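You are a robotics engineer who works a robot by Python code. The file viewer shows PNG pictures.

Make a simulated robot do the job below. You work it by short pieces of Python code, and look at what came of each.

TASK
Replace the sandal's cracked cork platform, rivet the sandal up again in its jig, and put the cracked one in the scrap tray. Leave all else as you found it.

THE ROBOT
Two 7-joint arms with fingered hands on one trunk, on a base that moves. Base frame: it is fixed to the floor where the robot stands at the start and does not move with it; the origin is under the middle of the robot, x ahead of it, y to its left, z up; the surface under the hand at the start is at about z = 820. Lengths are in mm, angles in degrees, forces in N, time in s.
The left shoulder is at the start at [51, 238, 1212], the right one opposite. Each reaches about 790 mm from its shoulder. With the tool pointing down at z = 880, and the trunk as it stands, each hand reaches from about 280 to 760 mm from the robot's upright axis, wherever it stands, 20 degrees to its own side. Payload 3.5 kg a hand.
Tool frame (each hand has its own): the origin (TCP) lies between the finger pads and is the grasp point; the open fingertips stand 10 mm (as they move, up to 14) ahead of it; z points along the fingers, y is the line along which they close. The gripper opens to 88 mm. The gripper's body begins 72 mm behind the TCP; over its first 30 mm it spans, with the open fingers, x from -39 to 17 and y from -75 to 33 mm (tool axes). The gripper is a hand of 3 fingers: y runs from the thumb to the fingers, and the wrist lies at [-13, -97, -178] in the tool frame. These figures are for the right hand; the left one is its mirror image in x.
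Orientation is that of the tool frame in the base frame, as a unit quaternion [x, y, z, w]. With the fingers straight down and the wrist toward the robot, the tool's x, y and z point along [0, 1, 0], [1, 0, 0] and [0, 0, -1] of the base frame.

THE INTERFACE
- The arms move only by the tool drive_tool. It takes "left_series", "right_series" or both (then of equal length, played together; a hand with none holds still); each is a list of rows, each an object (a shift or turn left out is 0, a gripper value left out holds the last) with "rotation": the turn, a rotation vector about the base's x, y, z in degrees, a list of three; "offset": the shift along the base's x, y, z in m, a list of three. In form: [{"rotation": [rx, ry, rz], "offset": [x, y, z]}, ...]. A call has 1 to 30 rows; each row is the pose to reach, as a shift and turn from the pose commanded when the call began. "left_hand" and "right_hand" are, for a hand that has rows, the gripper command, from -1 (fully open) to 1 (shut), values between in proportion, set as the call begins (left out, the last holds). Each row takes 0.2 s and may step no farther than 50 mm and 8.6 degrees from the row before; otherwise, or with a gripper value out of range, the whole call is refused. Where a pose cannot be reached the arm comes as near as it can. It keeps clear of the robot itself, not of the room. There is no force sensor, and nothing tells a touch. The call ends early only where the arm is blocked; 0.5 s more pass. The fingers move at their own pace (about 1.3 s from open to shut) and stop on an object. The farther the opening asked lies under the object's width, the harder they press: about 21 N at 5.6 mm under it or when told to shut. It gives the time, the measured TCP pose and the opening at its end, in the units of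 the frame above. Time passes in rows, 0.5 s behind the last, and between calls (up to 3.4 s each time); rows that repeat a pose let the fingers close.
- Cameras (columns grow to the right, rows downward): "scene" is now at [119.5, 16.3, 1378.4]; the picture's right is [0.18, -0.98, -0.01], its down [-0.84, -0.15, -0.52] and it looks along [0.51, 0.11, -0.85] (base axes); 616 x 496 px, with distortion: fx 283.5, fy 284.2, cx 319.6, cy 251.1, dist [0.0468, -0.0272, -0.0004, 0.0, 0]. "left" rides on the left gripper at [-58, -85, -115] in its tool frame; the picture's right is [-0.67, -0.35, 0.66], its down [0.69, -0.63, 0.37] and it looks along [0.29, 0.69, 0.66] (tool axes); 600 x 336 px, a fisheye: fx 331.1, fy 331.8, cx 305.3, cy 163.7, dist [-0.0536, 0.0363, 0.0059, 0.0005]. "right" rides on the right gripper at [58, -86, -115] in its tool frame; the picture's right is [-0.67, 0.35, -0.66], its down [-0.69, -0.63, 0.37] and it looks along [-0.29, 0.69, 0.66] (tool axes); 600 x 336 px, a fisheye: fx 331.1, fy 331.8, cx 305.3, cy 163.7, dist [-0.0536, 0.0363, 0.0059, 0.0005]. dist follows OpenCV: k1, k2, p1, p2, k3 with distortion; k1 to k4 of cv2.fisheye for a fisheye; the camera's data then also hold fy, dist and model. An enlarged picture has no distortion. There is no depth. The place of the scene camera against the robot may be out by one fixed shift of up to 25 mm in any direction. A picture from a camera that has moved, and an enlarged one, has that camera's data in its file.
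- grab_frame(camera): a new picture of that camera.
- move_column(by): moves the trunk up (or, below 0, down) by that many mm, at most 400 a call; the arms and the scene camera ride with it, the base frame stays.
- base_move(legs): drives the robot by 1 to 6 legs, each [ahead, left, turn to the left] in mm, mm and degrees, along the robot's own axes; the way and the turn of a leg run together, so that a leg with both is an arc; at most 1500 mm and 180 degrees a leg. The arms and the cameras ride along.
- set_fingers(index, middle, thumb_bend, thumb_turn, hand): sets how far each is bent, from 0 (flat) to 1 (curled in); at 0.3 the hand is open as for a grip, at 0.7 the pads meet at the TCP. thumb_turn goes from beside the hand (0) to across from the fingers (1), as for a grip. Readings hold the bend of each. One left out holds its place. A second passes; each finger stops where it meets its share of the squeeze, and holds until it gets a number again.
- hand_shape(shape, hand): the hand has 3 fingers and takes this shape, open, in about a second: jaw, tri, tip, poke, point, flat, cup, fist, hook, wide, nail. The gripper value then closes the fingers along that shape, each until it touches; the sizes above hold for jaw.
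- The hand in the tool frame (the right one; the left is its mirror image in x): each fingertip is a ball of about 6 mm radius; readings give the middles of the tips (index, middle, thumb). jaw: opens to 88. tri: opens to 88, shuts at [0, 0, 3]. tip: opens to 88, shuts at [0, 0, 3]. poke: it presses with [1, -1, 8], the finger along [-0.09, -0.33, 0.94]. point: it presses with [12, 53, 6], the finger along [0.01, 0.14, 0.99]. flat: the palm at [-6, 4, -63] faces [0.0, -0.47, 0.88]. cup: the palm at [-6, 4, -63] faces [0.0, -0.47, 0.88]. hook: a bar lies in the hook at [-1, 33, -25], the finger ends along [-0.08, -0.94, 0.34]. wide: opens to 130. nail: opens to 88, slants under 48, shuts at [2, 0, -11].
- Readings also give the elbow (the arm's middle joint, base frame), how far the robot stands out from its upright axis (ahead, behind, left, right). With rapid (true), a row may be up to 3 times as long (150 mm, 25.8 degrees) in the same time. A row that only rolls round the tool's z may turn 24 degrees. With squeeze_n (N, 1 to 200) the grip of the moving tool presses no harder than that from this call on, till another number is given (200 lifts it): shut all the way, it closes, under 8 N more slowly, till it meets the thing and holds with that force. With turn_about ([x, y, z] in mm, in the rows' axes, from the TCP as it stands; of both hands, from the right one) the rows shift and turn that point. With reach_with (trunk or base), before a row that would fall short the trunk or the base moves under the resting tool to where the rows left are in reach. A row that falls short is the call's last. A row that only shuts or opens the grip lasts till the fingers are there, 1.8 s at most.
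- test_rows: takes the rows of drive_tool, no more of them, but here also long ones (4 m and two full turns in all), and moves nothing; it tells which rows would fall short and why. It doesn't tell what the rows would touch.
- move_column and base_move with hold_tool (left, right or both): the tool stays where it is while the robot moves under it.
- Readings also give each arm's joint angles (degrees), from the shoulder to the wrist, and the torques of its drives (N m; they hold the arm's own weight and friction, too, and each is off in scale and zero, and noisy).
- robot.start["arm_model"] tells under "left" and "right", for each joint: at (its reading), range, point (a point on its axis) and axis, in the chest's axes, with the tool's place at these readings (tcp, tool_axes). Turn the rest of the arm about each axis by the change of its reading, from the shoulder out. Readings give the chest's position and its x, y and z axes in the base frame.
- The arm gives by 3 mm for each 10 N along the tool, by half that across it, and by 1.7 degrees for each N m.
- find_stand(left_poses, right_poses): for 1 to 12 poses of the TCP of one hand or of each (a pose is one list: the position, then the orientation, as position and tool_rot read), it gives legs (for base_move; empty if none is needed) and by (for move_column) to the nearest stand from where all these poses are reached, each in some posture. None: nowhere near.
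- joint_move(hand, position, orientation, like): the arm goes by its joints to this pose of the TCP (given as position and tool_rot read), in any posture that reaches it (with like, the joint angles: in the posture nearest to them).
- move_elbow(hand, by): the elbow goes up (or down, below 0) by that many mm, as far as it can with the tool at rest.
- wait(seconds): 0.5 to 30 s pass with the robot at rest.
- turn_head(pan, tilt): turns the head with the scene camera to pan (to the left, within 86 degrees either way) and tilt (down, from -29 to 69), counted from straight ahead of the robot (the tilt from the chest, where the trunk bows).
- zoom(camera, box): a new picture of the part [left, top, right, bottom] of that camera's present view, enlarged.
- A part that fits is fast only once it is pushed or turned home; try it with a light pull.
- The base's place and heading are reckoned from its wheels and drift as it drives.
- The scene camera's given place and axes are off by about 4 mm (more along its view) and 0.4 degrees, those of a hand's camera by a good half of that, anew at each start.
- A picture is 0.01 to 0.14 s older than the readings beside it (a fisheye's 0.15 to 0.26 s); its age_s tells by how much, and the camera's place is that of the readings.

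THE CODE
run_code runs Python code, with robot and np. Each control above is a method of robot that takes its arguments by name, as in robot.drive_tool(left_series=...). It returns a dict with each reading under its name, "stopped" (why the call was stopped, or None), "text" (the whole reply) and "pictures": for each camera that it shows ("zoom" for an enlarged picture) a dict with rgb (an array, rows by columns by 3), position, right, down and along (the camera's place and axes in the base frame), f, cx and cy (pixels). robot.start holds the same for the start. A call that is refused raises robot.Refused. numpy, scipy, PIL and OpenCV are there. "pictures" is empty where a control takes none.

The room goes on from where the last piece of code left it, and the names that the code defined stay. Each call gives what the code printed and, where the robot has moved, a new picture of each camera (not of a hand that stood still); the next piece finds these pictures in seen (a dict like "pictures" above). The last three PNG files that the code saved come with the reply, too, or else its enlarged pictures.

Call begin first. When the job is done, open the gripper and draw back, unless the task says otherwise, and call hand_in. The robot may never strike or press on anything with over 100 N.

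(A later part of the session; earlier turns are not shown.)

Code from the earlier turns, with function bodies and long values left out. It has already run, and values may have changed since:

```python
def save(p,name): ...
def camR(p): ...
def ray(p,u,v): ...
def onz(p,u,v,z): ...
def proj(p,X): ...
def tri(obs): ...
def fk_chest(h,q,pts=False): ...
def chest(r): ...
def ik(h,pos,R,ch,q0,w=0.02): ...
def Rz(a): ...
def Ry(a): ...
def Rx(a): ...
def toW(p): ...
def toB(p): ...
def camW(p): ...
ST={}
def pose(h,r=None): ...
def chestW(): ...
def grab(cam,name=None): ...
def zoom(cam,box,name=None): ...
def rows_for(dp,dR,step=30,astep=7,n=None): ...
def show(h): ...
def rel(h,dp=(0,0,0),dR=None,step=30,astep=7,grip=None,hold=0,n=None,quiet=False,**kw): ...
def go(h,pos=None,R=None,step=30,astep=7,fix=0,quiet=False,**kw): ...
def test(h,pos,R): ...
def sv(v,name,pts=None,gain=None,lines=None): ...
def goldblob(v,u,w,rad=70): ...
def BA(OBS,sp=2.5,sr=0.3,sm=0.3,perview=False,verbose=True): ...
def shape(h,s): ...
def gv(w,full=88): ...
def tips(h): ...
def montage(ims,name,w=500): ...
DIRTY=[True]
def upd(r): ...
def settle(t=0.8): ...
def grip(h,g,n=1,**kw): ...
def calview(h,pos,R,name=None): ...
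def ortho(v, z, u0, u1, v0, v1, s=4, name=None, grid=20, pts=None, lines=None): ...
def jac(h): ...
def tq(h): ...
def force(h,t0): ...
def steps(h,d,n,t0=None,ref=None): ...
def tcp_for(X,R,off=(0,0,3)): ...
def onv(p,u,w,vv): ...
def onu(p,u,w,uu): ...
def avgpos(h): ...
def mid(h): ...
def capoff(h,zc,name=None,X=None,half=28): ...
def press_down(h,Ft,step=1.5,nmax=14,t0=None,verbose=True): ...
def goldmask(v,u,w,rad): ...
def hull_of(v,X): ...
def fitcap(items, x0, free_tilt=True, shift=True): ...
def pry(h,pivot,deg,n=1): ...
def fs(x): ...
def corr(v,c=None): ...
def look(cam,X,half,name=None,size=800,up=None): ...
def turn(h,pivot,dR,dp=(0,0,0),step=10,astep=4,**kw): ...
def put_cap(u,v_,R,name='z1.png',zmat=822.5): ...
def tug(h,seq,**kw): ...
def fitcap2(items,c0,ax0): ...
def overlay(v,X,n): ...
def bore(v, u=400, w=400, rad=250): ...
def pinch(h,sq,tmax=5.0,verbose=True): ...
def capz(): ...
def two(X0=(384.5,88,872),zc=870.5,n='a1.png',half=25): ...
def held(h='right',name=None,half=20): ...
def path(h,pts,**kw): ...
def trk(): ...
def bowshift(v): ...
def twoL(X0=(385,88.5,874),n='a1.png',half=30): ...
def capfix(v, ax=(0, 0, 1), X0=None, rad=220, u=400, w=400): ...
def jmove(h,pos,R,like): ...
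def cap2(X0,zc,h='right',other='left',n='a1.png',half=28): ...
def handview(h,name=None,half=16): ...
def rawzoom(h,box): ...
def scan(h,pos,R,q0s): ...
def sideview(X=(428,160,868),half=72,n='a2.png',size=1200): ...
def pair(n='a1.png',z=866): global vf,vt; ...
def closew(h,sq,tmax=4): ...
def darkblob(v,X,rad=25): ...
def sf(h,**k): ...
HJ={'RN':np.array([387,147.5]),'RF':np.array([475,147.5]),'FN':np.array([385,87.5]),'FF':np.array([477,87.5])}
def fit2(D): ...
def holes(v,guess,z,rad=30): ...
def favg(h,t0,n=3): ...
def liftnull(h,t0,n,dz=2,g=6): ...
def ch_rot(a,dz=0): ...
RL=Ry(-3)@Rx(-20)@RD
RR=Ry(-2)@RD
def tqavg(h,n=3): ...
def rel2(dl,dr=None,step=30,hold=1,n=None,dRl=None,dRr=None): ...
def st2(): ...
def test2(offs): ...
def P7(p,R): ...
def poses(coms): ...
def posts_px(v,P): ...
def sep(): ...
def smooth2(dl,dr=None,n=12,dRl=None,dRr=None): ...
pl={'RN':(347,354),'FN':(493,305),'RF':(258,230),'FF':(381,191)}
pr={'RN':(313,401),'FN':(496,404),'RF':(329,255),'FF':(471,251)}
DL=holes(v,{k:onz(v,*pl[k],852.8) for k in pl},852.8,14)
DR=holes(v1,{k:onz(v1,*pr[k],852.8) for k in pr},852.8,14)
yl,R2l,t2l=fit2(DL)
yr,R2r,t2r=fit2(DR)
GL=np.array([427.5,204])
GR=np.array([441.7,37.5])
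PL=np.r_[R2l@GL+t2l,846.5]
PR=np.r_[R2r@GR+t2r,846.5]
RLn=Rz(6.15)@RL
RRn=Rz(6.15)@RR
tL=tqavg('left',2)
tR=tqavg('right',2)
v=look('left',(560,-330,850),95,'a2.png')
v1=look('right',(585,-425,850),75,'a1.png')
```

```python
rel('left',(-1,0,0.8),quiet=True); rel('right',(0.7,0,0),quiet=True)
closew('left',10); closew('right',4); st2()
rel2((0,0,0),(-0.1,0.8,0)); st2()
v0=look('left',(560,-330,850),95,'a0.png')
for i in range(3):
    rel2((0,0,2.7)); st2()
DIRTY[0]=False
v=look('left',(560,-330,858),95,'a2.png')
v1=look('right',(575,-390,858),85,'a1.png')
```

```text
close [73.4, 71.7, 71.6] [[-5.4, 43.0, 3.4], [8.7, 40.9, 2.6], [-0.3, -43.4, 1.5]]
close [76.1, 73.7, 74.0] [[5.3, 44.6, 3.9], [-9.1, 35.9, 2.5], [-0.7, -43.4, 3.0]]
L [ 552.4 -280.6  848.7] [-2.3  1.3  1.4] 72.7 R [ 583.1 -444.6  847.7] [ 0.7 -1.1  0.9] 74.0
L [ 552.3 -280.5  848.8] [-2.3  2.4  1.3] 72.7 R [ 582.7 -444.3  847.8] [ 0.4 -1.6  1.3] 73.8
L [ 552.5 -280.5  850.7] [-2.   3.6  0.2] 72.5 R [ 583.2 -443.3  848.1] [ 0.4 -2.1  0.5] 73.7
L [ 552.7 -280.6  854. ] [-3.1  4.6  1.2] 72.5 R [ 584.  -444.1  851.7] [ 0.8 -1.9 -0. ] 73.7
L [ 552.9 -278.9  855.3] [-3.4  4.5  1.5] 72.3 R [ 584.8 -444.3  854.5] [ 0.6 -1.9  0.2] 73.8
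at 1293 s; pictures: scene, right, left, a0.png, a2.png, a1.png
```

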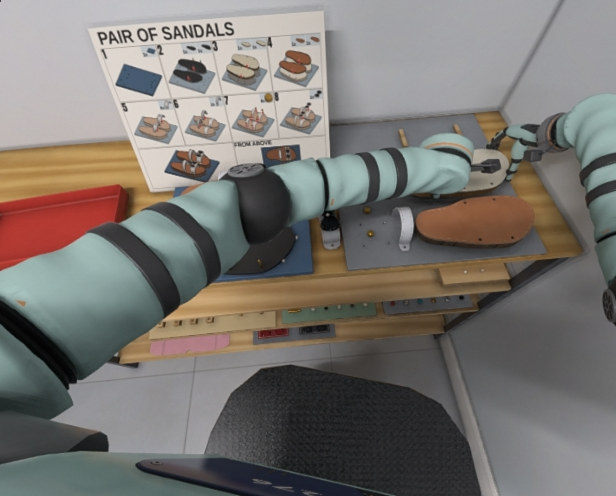

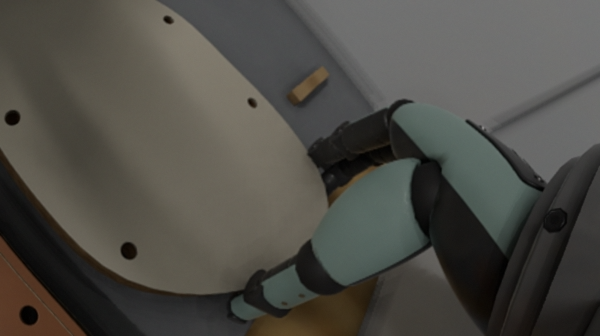

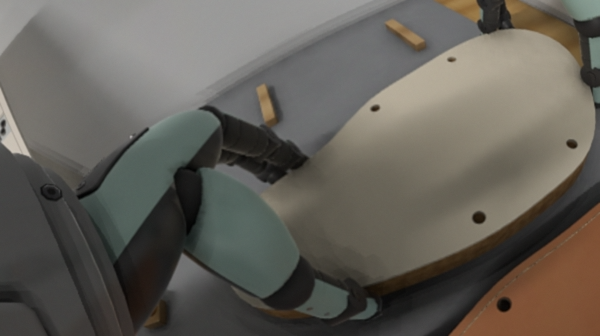

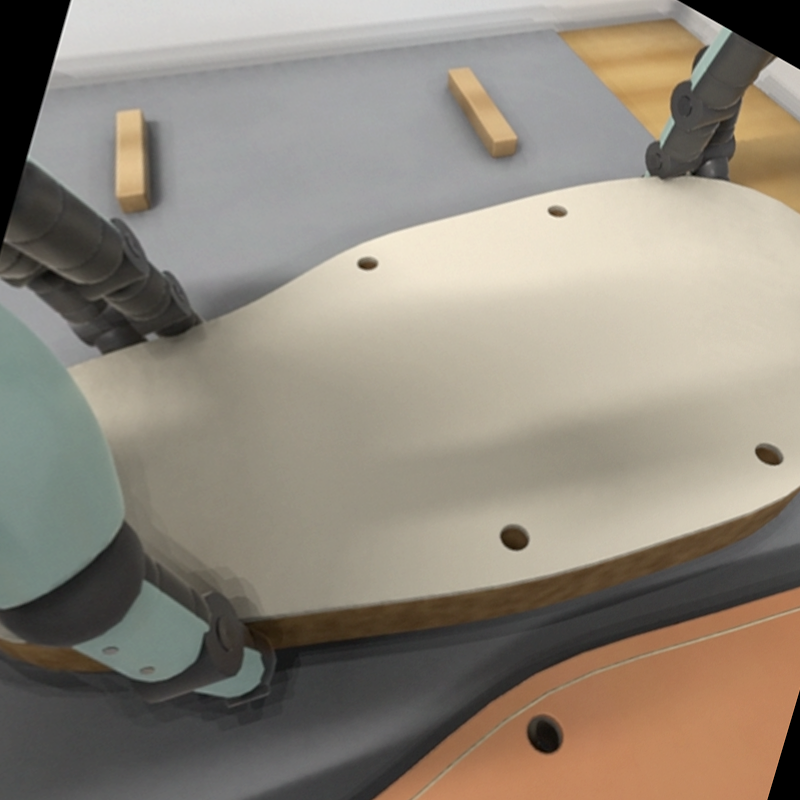

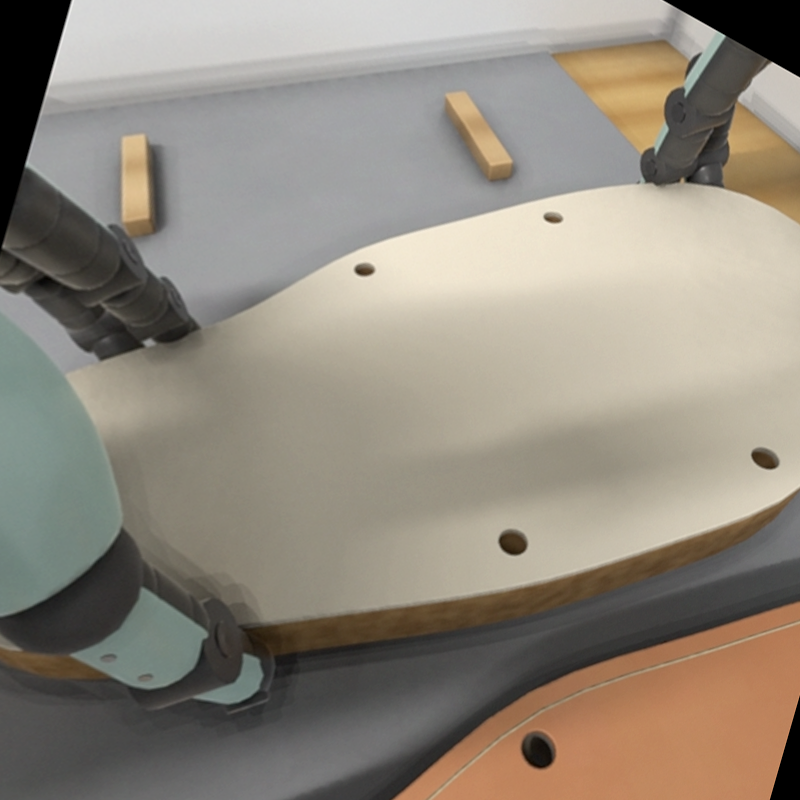

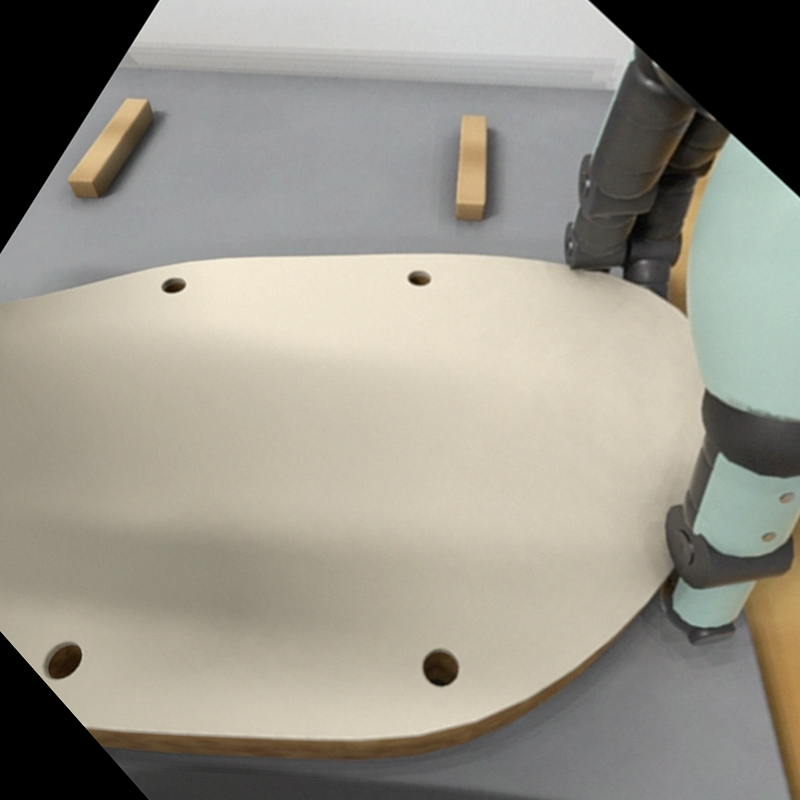

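```python
def holes3(G,half=85,names=('a1.png','a2.png'),rad=17,keys=('RN','RF','FN','FF')):
    c=np.mean([G[k] for k in G],0); DIRTY[0]=False
    vr=look('right',c,half); vl=look('left',c,half); H={}
    for k in keys:
        try:
            a=darkblob(vr,G[k],rad*(1.7 if k[1]=='N' else 1.1)); b=darkblob(vl,G[k],rad*(1.7 if k[1]=='N' else 1.1))
            X,e=tri([(vr,*a),(vl,*b)]); H[k]=X; print(k,X.round(1),e.round(1))
        except Exception as ex: print(k,'fail',ex)
    sv(vr,names[0],pts=list(H.values())); sv(vl,names[1],pts=list(H.values()))
    return H,vr,vl
pl={'RN':(513,541),'FN':(765,458),'RF':(364,269),'FF':(553,217)}; pr={'RN':(65,660),'FN':(441,667),'RF':(174,285),'FF':(420,278)}
H={k:tri([(v,*pl[k]),(v1,*pr[k])])[0] for k in pl}; print({k:H[k].round(1) for k in H})
yw,R2,t2=fit2(H)
smooth2((0,0,52),n=8)
def move_obj(dp,dyaw=0,n=14,c=None):
    a,b=pose('left')[0],pose('right')[0]; c=(a+b)/2 if c is None else np.array(c,float); R=Rz(dyaw); dp=np.array(dp,float)
    r=smooth2(R@(a-c)+c-a+dp,R@(b-c)+c-b+dp,n=n,dRl=R,dRr=R); return lambda X:R@(X-c)+c+dp
cH=np.mean(list(H.values()),0); H={k:H[k]+[0,0,52] for k in H}
f=move_obj((431-cH[0],60,0),-yw,n=16,c=cH); H={k:f(H[k]) for k in H}
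H,vr,vl=holes3(H); yw,R2,t2=fit2(H)
```

```text
{'RN': array([ 516.9, -342.2,  859.9]), 'FN': array([ 521. , -401.5,  860.9]), 'RF': array([ 604.6, -332. ,  860.2]), 'FF': array([ 612.7, -391.5,  860.3])}
yaw 6.23 res [[-0.1, 0.4], [0.3, -0.1], [-0.3, -0.2], [0.1, -0.1]]
L [ 552.1 -281.2  907.9] R [ 582.8 -445.6  907.7] d [-30.6 164.4   0.2] elb [ 364.   61. 1080.] [ 204. -402. 1026.] chest 1175.2
   w 73.7 73.7 [[5.2, 43.0, 4.3], [-9.2, 34.1, 2.8], [0.2, -42.0, 2.8]]
L [ 428.9 -218.9  907. ] R [ 439.5 -386.7  909.5] d [-10.6 167.8  -2.5] elb [ 371.  134. 1024.] [  85. -409.  943.] chest 1176.2
   w 73.2 70.2 [[4.9, 41.7, 3.4], [-9.9, 32.6, 3.5], [-1.3, -41.6, 2.6]]
RN [ 387.7 -277.1  911.3] [0.1 0.1]
RF [ 476.  -278.2  912.9] [0.3 0.3]
FN [ 384.4 -337.1  912.3] [0. 0.]
FF [ 476.4 -338.3  913.8] [0.3 0.3]
yaw -0.92 res [[-0.1, 0.1], [-0.4, -0.2], [0.2, 0.2], [0.2, -0.1]]
at 1298 s; pictures: scene, right, left, a1.png, a2.png
```

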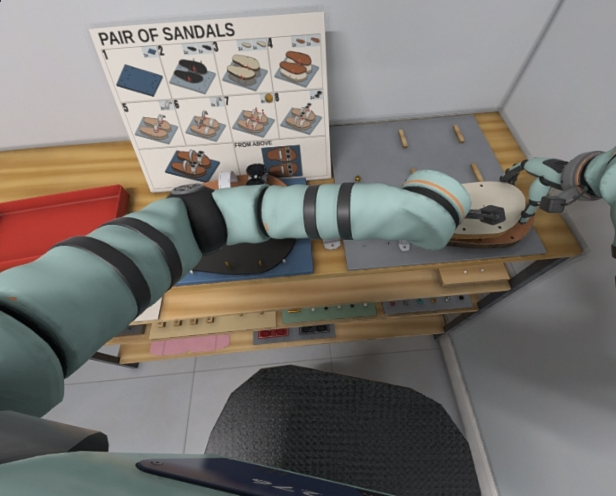

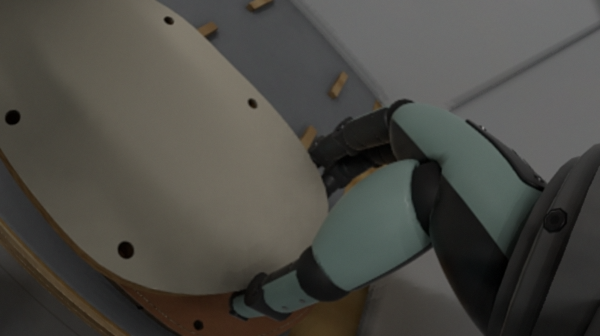

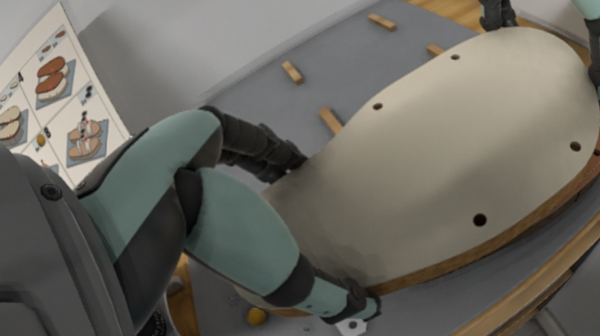

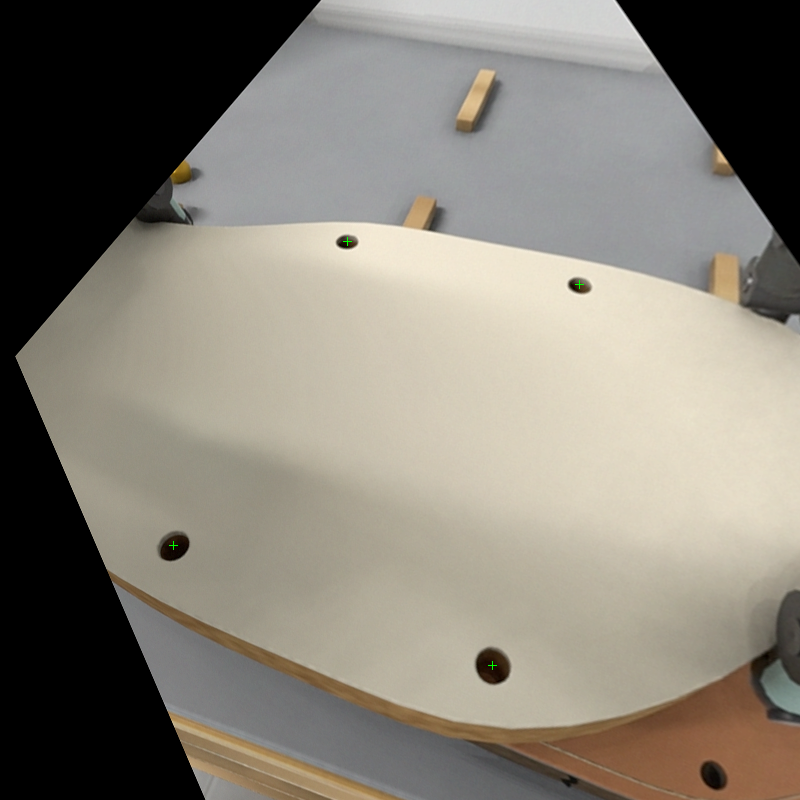

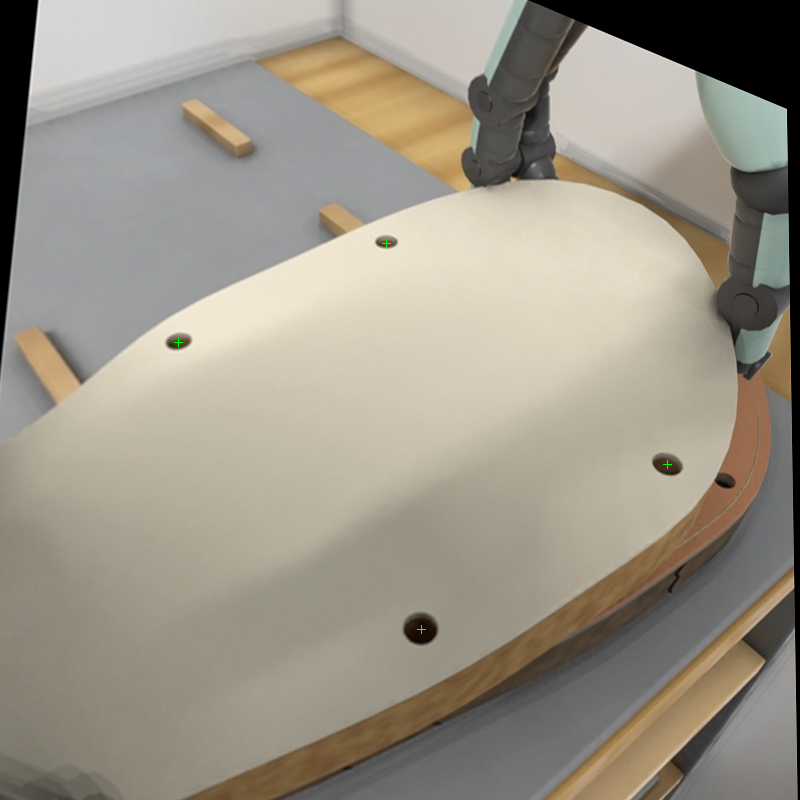

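```python
for i in range(3):
    f=move_obj((0,141.5,0),0,n=16); H={k:f(H[k]) for k in H}
    if ST['right_gripper_width']<60: break
f=move_obj((12,0,0),0.9,n=5); H={k:f(H[k]) for k in H}
H,vr,vl=holes3(H); yw,R2,t2=fit2(H)
va=look('right',(386,110,873),45,'a1.png'); vb=look('left',(386,125,873),45,'a2.png')
```

```text
L [428.9 -75.3 908.5] R [ 441.2 -244.7  909.8] d [-12.4 169.4  -1.3] elb [ 369.  278. 1020.] [ 117. -340.  918.] chest 1174.3
   w 72.5 68.1 [[4.5, 40.8, 3.8], [-9.9, 32.6, 3.5], [-1.3, -41.6, 2.6]]
L [428.5  65.7 909.5] R [ 441.3 -102.2  907.7] d [-12.8 167.9   1.8] elb [ 315.  425. 1083.] [ 181. -317.  952.] chest 1174.7
   w 73.0 69.6 [[4.5, 40.8, 3.8], [-9.9, 32.6, 3.5], [-0.8, -40.9, 2.8]]
L [430.2 207.5 907.6] R [442.4  42.  908.7] d [-12.3 165.5  -1.1] elb [ 208.  504. 1208.] [ 238. -230.  997.] chest 1175.3
   w 72.8 69.5 [[4.5, 40.8, 3.8], [-10.2, 32.4, 3.9], [-0.5, -41.0, 2.8]]
L [440.1 207.4 909.5] R [454.6  40.1 909. ] d [-14.5 167.3   0.5] elb [ 212.  503. 1197.] [ 243. -230. 1006.] chest 1175.3
   w 72.8 69.5 [[4.5, 40.8, 3.8], [-10.2, 32.4, 3.9], [-0.6, -41.5, 2.7]]
RN [397.7 149.6 912.5] [0.1 0.1]
RF [484.9 149.4 913.8] [0. 0.]
FN [395.6  89.5 912.1] [0.2 0.2]
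FF [487.5  89.5 913.4] [0.1 0.1]
yaw 0.04 res [[-0.3, -0.1], [0.5, 0.1], [-0.2, -0.0], [-0.0, 0.0]]
at 1310 s; pictures: scene, right, left, a1.png, a2.png
```

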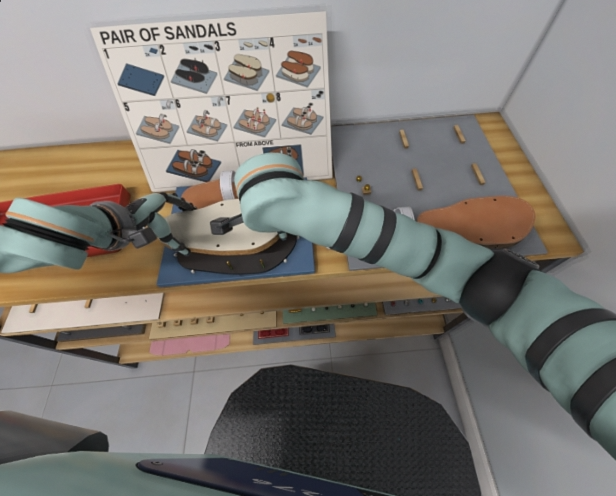

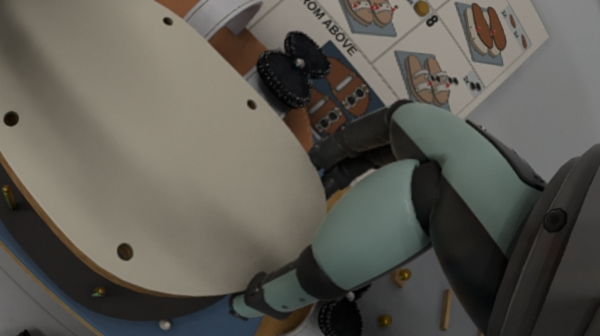

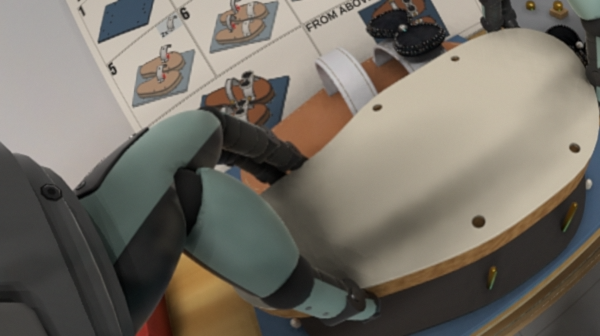

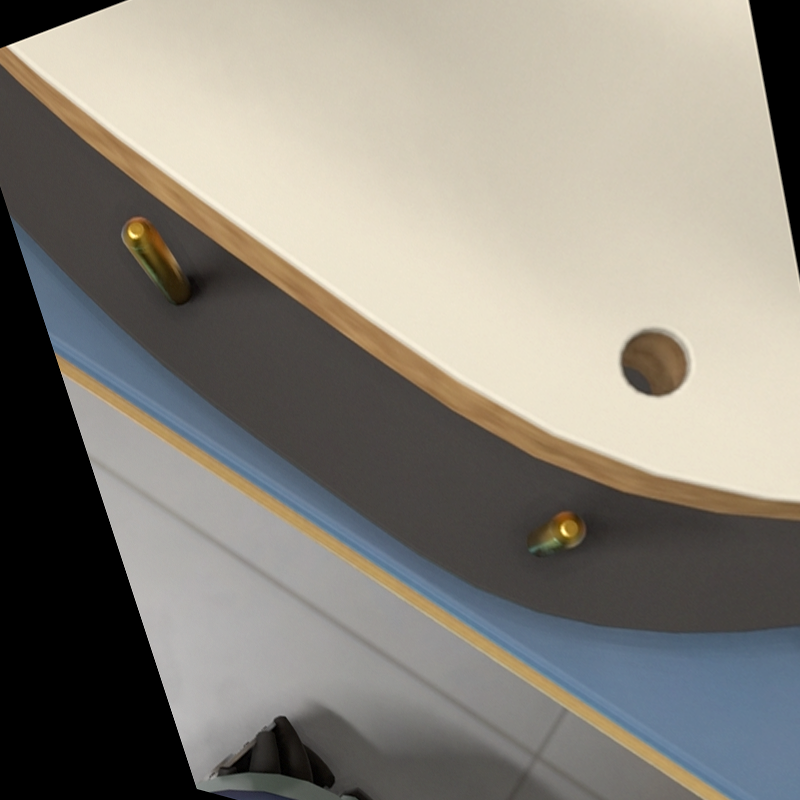

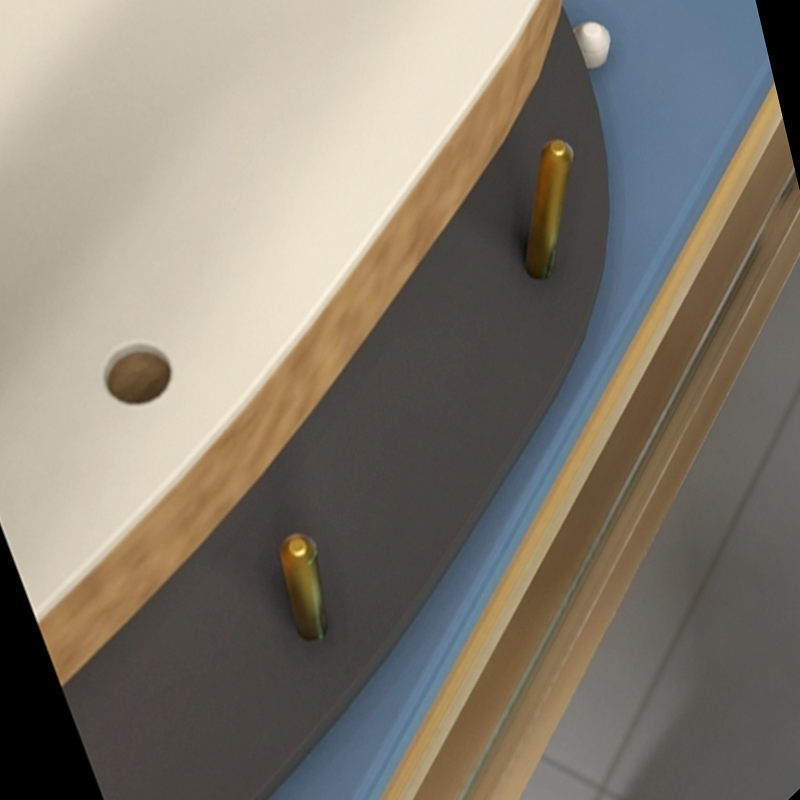

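```python
pRN=tri([(va,136,231),(vb,298,547)]); pFN=tri([(va,568,528),(vb,558,149)]); print(pRN,pFN)
pRN=pRN[0]; pFN=pFN[0]
yp,R2p,t2p=fit2({'RN':pRN,'FN':pFN})
POST={k:np.r_[R2p@HJ[k]+t2p,873] for k in HJ}; print(POST)
cH=np.mean(list(H.values()),0); cP=np.mean(list(POST.values()),0)
f=move_obj((cP[0]-cH[0],cP[1]-cH[1],873+18+4-cH[2]),np.clip(yp-yw,-0.5,0.5),n=8,c=cH); H={k:f(H[k]) for k in H}
H,vr,vl=holes3(H); yw,R2,t2=fit2(H)
print({k:(H[k]-POST[k]).round(1) for k in H})
```

```text
(array([386.34, 145.85, 873.98]), array([0.57, 0.57])) (array([384.59,  86.61, 873.59]), array([0.56, 0.56]))
yaw 0.21 res [[0.0, 0.4], [-0.0, -0.4]]
{'RN': array([386.35, 146.23, 873.  ]), 'RF': array([474.35, 146.56, 873.  ]), 'FN': array([384.58,  86.22, 873.  ]), 'FF': array([476.58,  86.57, 873.  ])}
L [429.8 203.4 890.3] R [445.3  36.7 889.4] d [-15.4 166.7   0.9] elb [ 205.  509. 1170.] [ 236. -236.  992.] chest 1175.3
   w 72.7 66.4 [[3.5, 40.3, 4.7], [-9.1, 32.2, 4.2], [-0.6, -41.5, 2.7]]
RN [387.9 146.1 895.2] [0.4 0.4]
RF [476.1 146.3 895.2] [0.3 0.3]
FN [385.8  86.3 895.4] [0.5 0.5]
FF [478.5  86.1 895. ] [0.4 0.4]
yaw 0.05 res [[0.2, 0.0], [-0.1, -0.0], [0.3, -0.1], [-0.4, 0.1]]
{'RN': array([ 1.5, -0.1, 22.2]), 'RF': array([ 1.8, -0.3, 22.2]), 'FN': array([ 1.3,  0. , 22.4]), 'FF': array([ 1.9, -0.4, 22. ])}
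at 1312 s; pictures: scene, right, left, a1.png, a2.png
```

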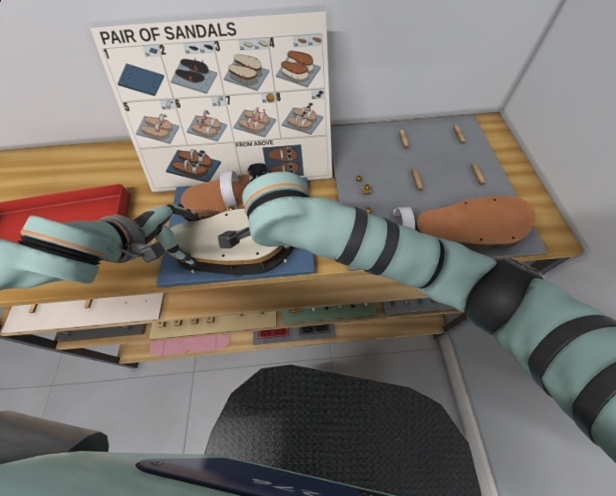

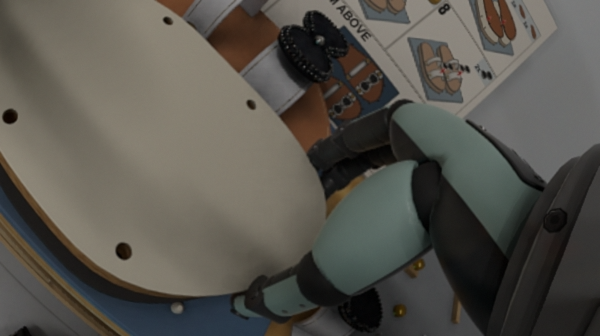

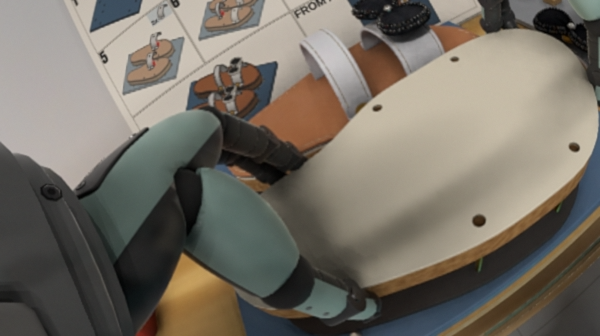

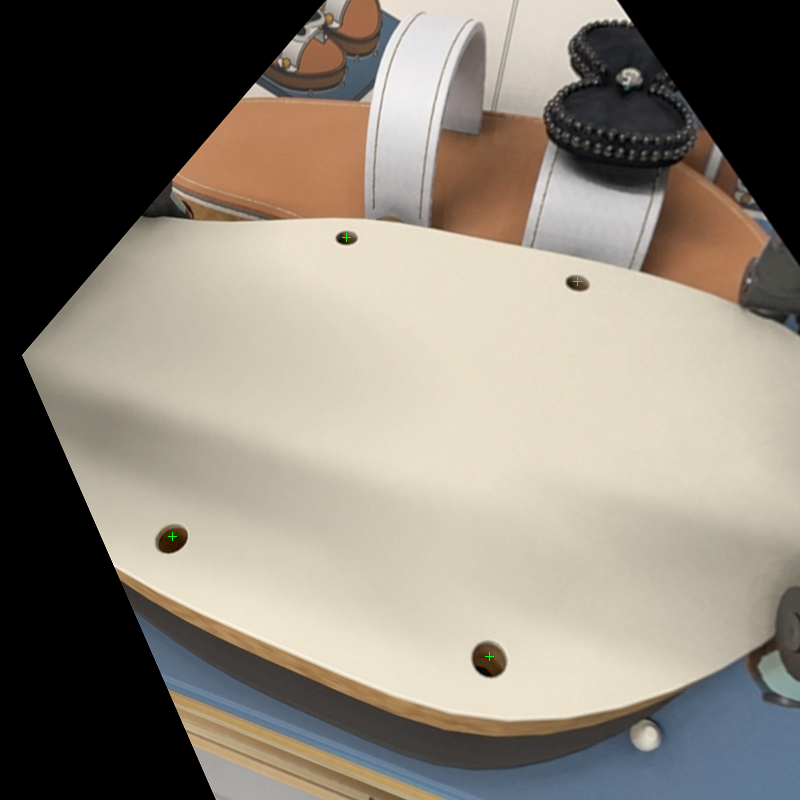

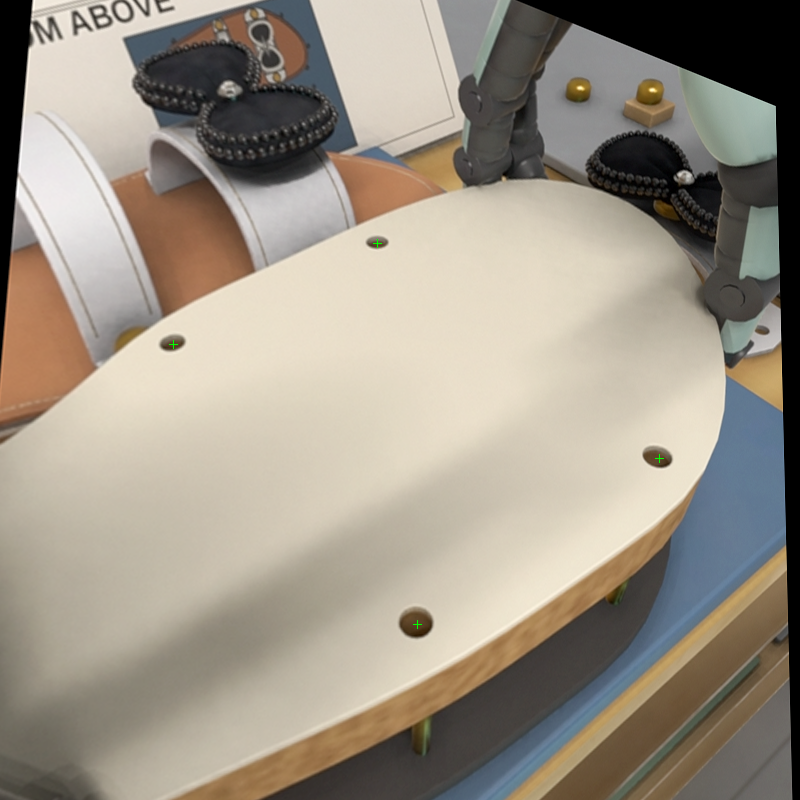

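```python
print(onz(vl,421,749,843).round(1), onz(vl,614,598,843).round(1), onz(vl,416,622,895.2).round(1), onz(vl,657,457,895.3).round(1))
rel2((-1.2,0.2,0),(-1.4,0.2,0))
tL=tqavg('left',1); tR=tqavg('right',1)
for i in range(6):
    rel2((0,0,-1.6)); st2()
    if force('left',tL)[2]+force('right',tR)[2]>3: break
H={k:H[k]+[-1.3,0.2,-1.6*(i+1)] for k in H}
H,vr,vl=holes3(H)
```

```text
[385.6 145.9 843. ] [384.1  86.1 843. ] [388.3 146.  895.2] [386.3  86.2 895.3]
L [429.5 204.3 887.4] [-2.4  2.1  3.6] 72.5 R [443.   36.9 889.4] [ 0.3 -0.1  0.1] 66.3
RN [386.7 147.1 892.5] [0.9 0.9]
RF [474.9 146.7 892.6] [0.7 0.7]
FN [384.4  87.1 892.5] [1. 1.]
FF [477.1  86.4 892.1] [0.8 0.8]
at 1313 s; pictures: scene, a1.png, a2.png
```

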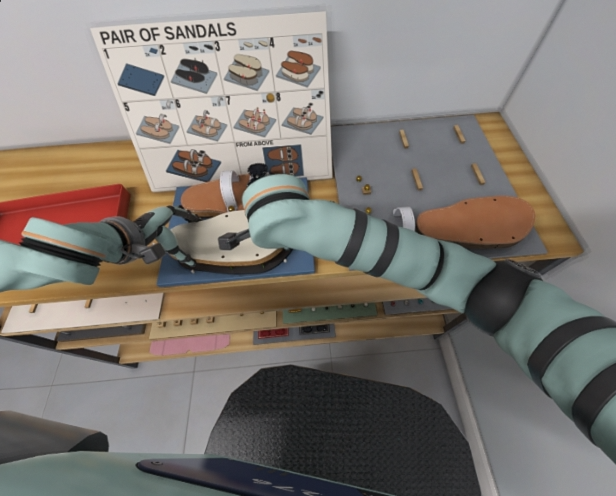

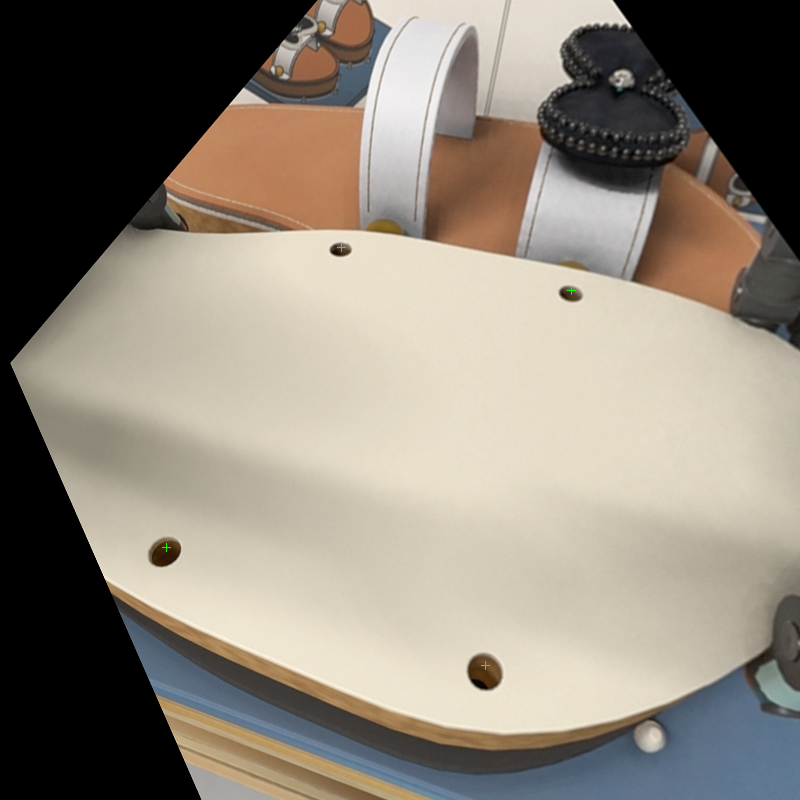

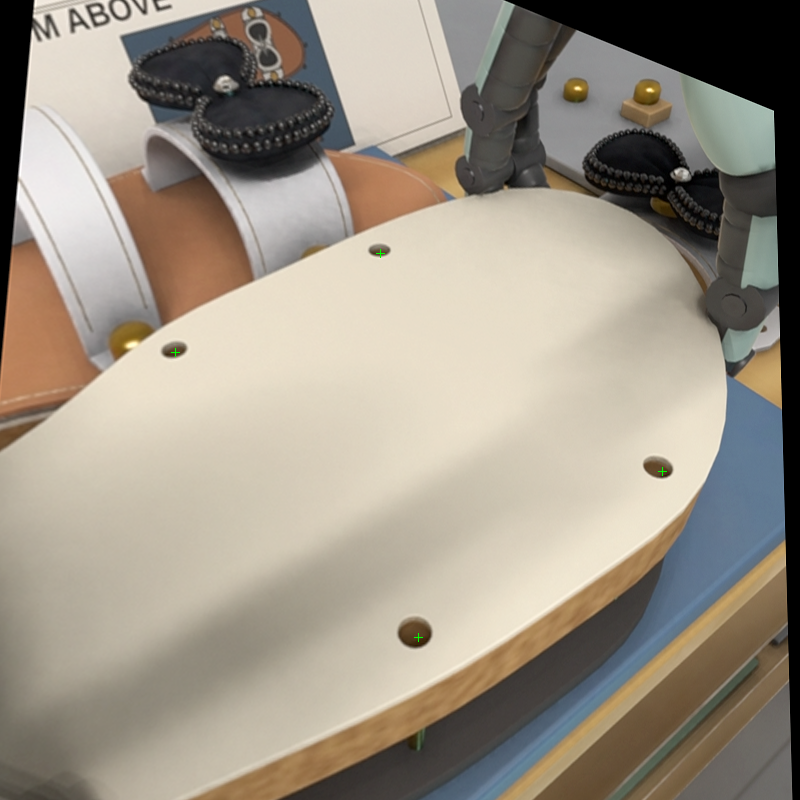

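```python
rel2((-0.5,0,0),(-0.3,0,0))
for i in range(4):
    rel2((0,0,-1.5)); st2()
H={k:H[k]+[-0.4,0,-5.5] for k in H}
H,vr,vl=holes3(H)
```

```text
L [428.2 205.2 886.7] [-0.  -0.7 -0.3] 72.1 R [443.3  37.6 886.6] [0.3 0.3 0.1] 66.5
L [428.2 204.3 884.4] [-0.  -0.9  0.9] 72.1 R [442.5  37.5 884.6] [-0.4  0.4  0.3] 67.3
L [427.4 204.5 882.7] [-0.5 -0.2  0.8] 72.1 R [442.9  36.4 883. ] [-0.6 -0.6  0.6] 65.5
L [427.5 202.9 882.6] [-1.2  0.2  1.6] 72.0 R [442.2  38.2 882.3] [ 0.7  0.2 -0.2] 65.4
RN [385.5 147.4 886.9] [0.4 0.4]
RF [473.5 147.9 887.4] [0.6 0.6]
FN [383.9  87.2 886.4] [0.3 0.3]
FF [476.   87.9 887.2] [0.5 0.5]
at 1316 s; pictures: scene, right, left, a1.png, a2.png
```

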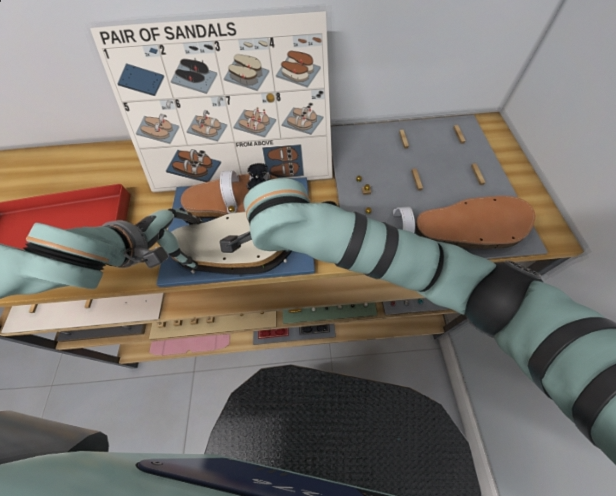

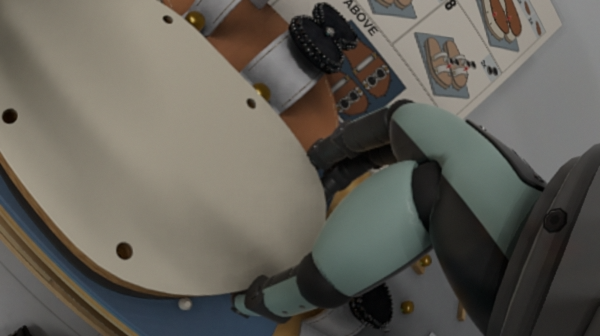

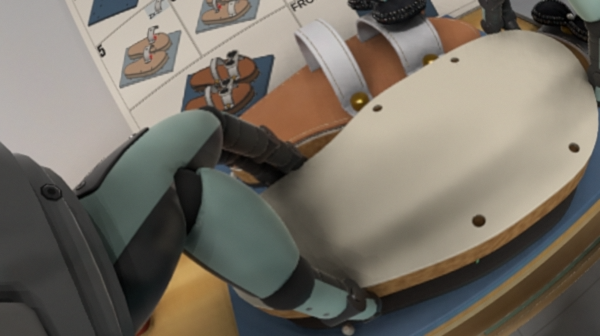

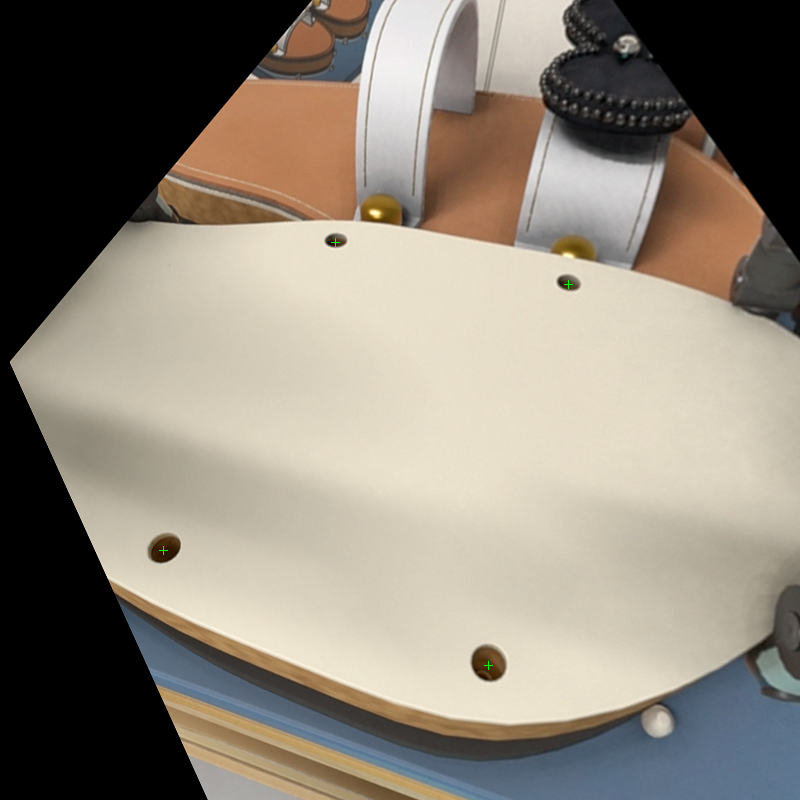

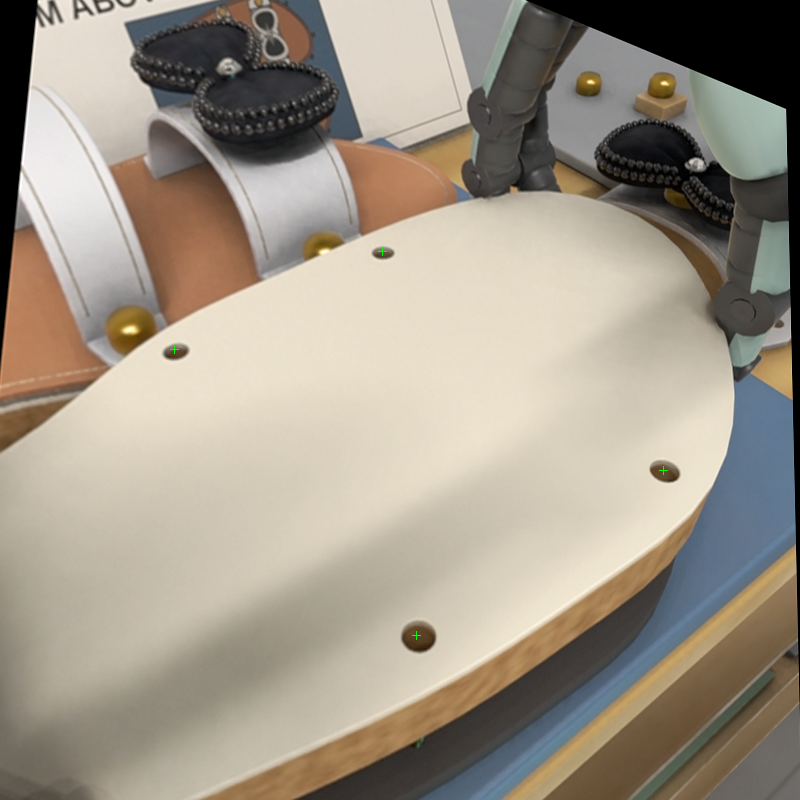

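```python
for i in range(9):
    rel2((0,0,-2.8 if i<8 else -2)); st2()
    if force('left',tL)[2]+force('right',tR)[2]>6: break
DIRTY[0]=False
v=look('right',(440,80,862),85,'a1.png')
v=look('left',(435,140,862),90,'a2.png')
```

```text
L [426.6 203.7 880.6] [ 2.  -1.2  0. ] 72.0 R [441.9  36.3 879.4] [-0.2 -0.2  1.4] 65.2
L [427.6 203.5 877.1] [ 0.7 -1.8  0.1] 72.0 R [442.9  35.9 876.7] [-0.4 -0.3  0.7] 65.2
L [426.  203.5 874.7] [ 1.5 -0.2 -0.6] 71.7 R [441.3  38.  874.5] [ 0.6 -0.5  0.7] 65.2
L [427.5 204.4 870.8] [ 0.3  1.1 -0.3] 71.7 R [442.8  36.1 872.4] [-0.1 -0.9  0.2] 65.2
L [427.  204.1 869.7] [0.  0.6 0.7] 71.7 R [442.5  36.2 869.9] [-0.5 -0.7  0.4] 65.2
L [427.7 204.6 866.9] [ 1.5  1.1 -0.2] 71.7 R [442.8  36.9 865.1] [ 0.5 -0.9  0.9] 64.4
L [427.2 204.2 862.9] [-1.   0.3  1.8] 71.7 R [442.3  36.4 862.1] [-0.6 -0.7  0.9] 64.4
L [427.7 204.5 860.6] [ 0.8 -0.8 -0.7] 71.5 R [442.2  37.2 861.1] [ 0.1 -0.4  0.6] 64.4
L [428.6 203.6 859.2] [ 1.5  0.2 -1.7] 71.2 R [442.7  37.7 858. ] [-0.  -0.6  0. ] 64.1
at 1321 s; pictures: scene, right, left, a1.png, a2.png
```

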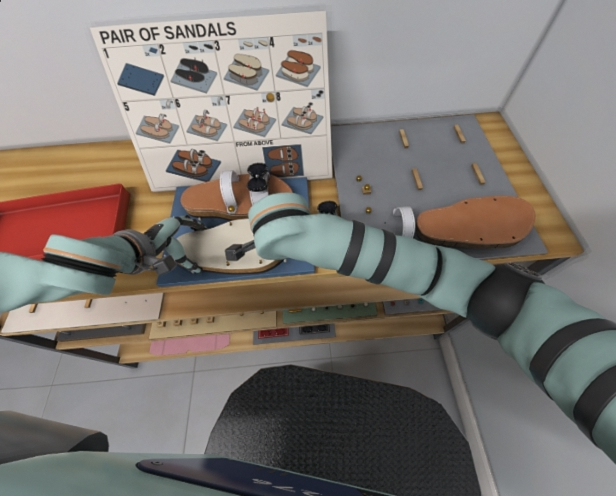

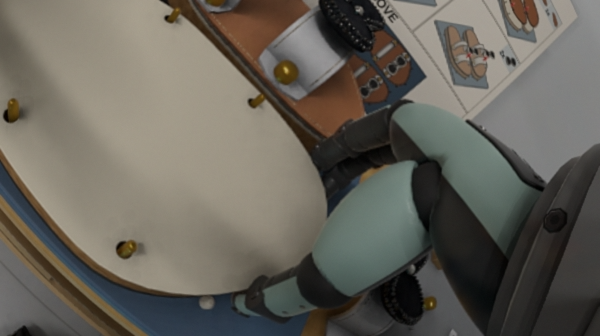

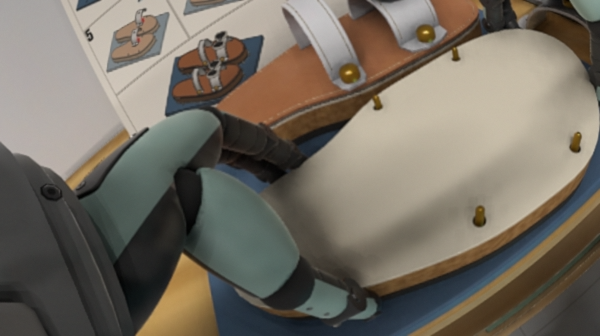

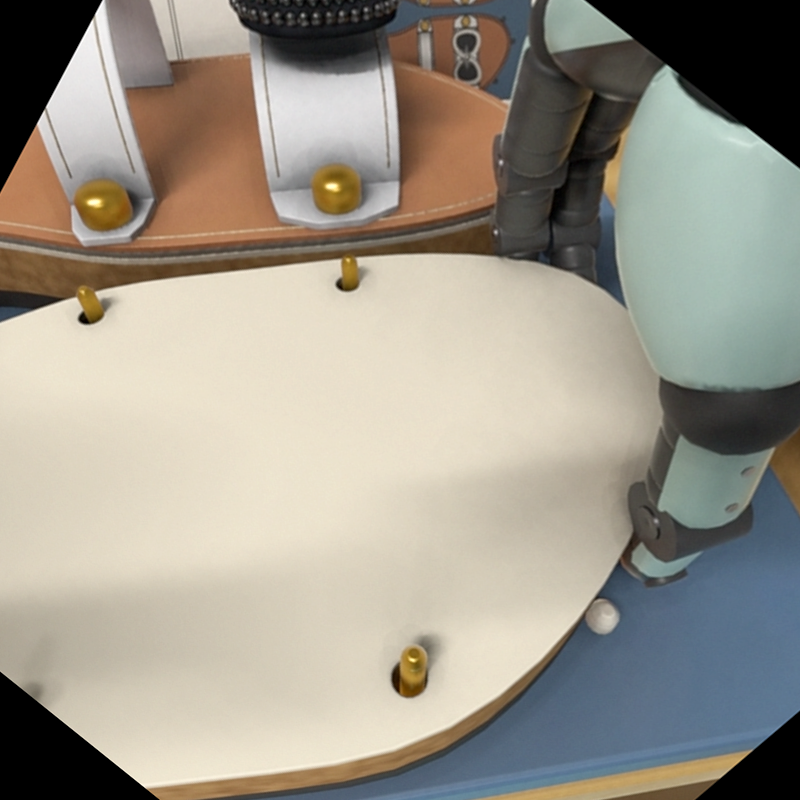

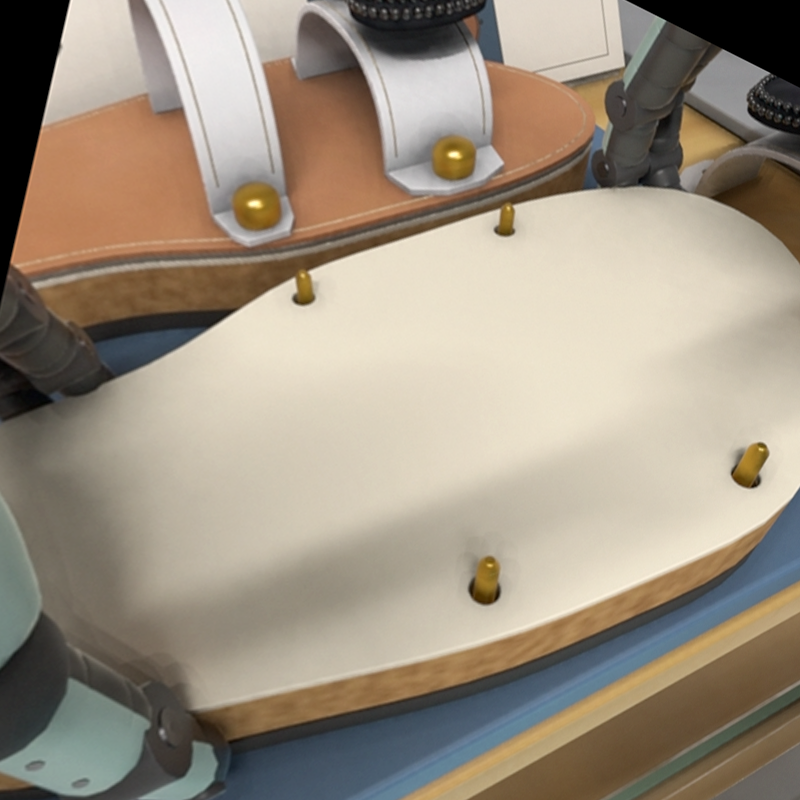

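```python
for i in range(2):
    rel2((0,-0.2,-1.5)); st2()
grip('right',gv(79),squeeze_n=10); grip('left',gv(88),squeeze_n=10)
rel2((0,0,45),step=10)
G={k:np.r_[POST[k][:2],861.3] for k in POST}
vr=look('right',(430,117,865),80,'a1.png'); vl=look('left',(430,117,865),80,'a2.png')
v=look('scene',(400,135,855),130,'a0.png')
```

```text
L [428.2 204.3 856.8] [ 2.4  0.3 -2.3] 71.2 R [442.9  36.7 856.9] [ 0.9 -0.6 -0.1] 65.8
L [426.6 204.9 854.9] [ 2.2  0.9 -0.5] 71.2 R [442.6  36.5 855.7] [ 0.3 -0.9  0.2] 65.8
grip -0.795 w 79.2 [0.35, 0.34, 0.32, 0.98] [[4.5, 46.2, 3.5], [-9.0, 45.8, 2.8], [-0.4, -46.3, 2.9]] [441.9  36.9 855.1]
grip -1.0 w 87.8 [0.3, 0.3, 0.3, 0.97] [[-5.3, 50.5, 2.6], [9.8, 49.7, 2.6], [0.2, -50.2, 1.2]] [426.3 201.8 855.3]
at 1331 s; pictures: scene, right, left, a1.png, a2.png, a0.png
```

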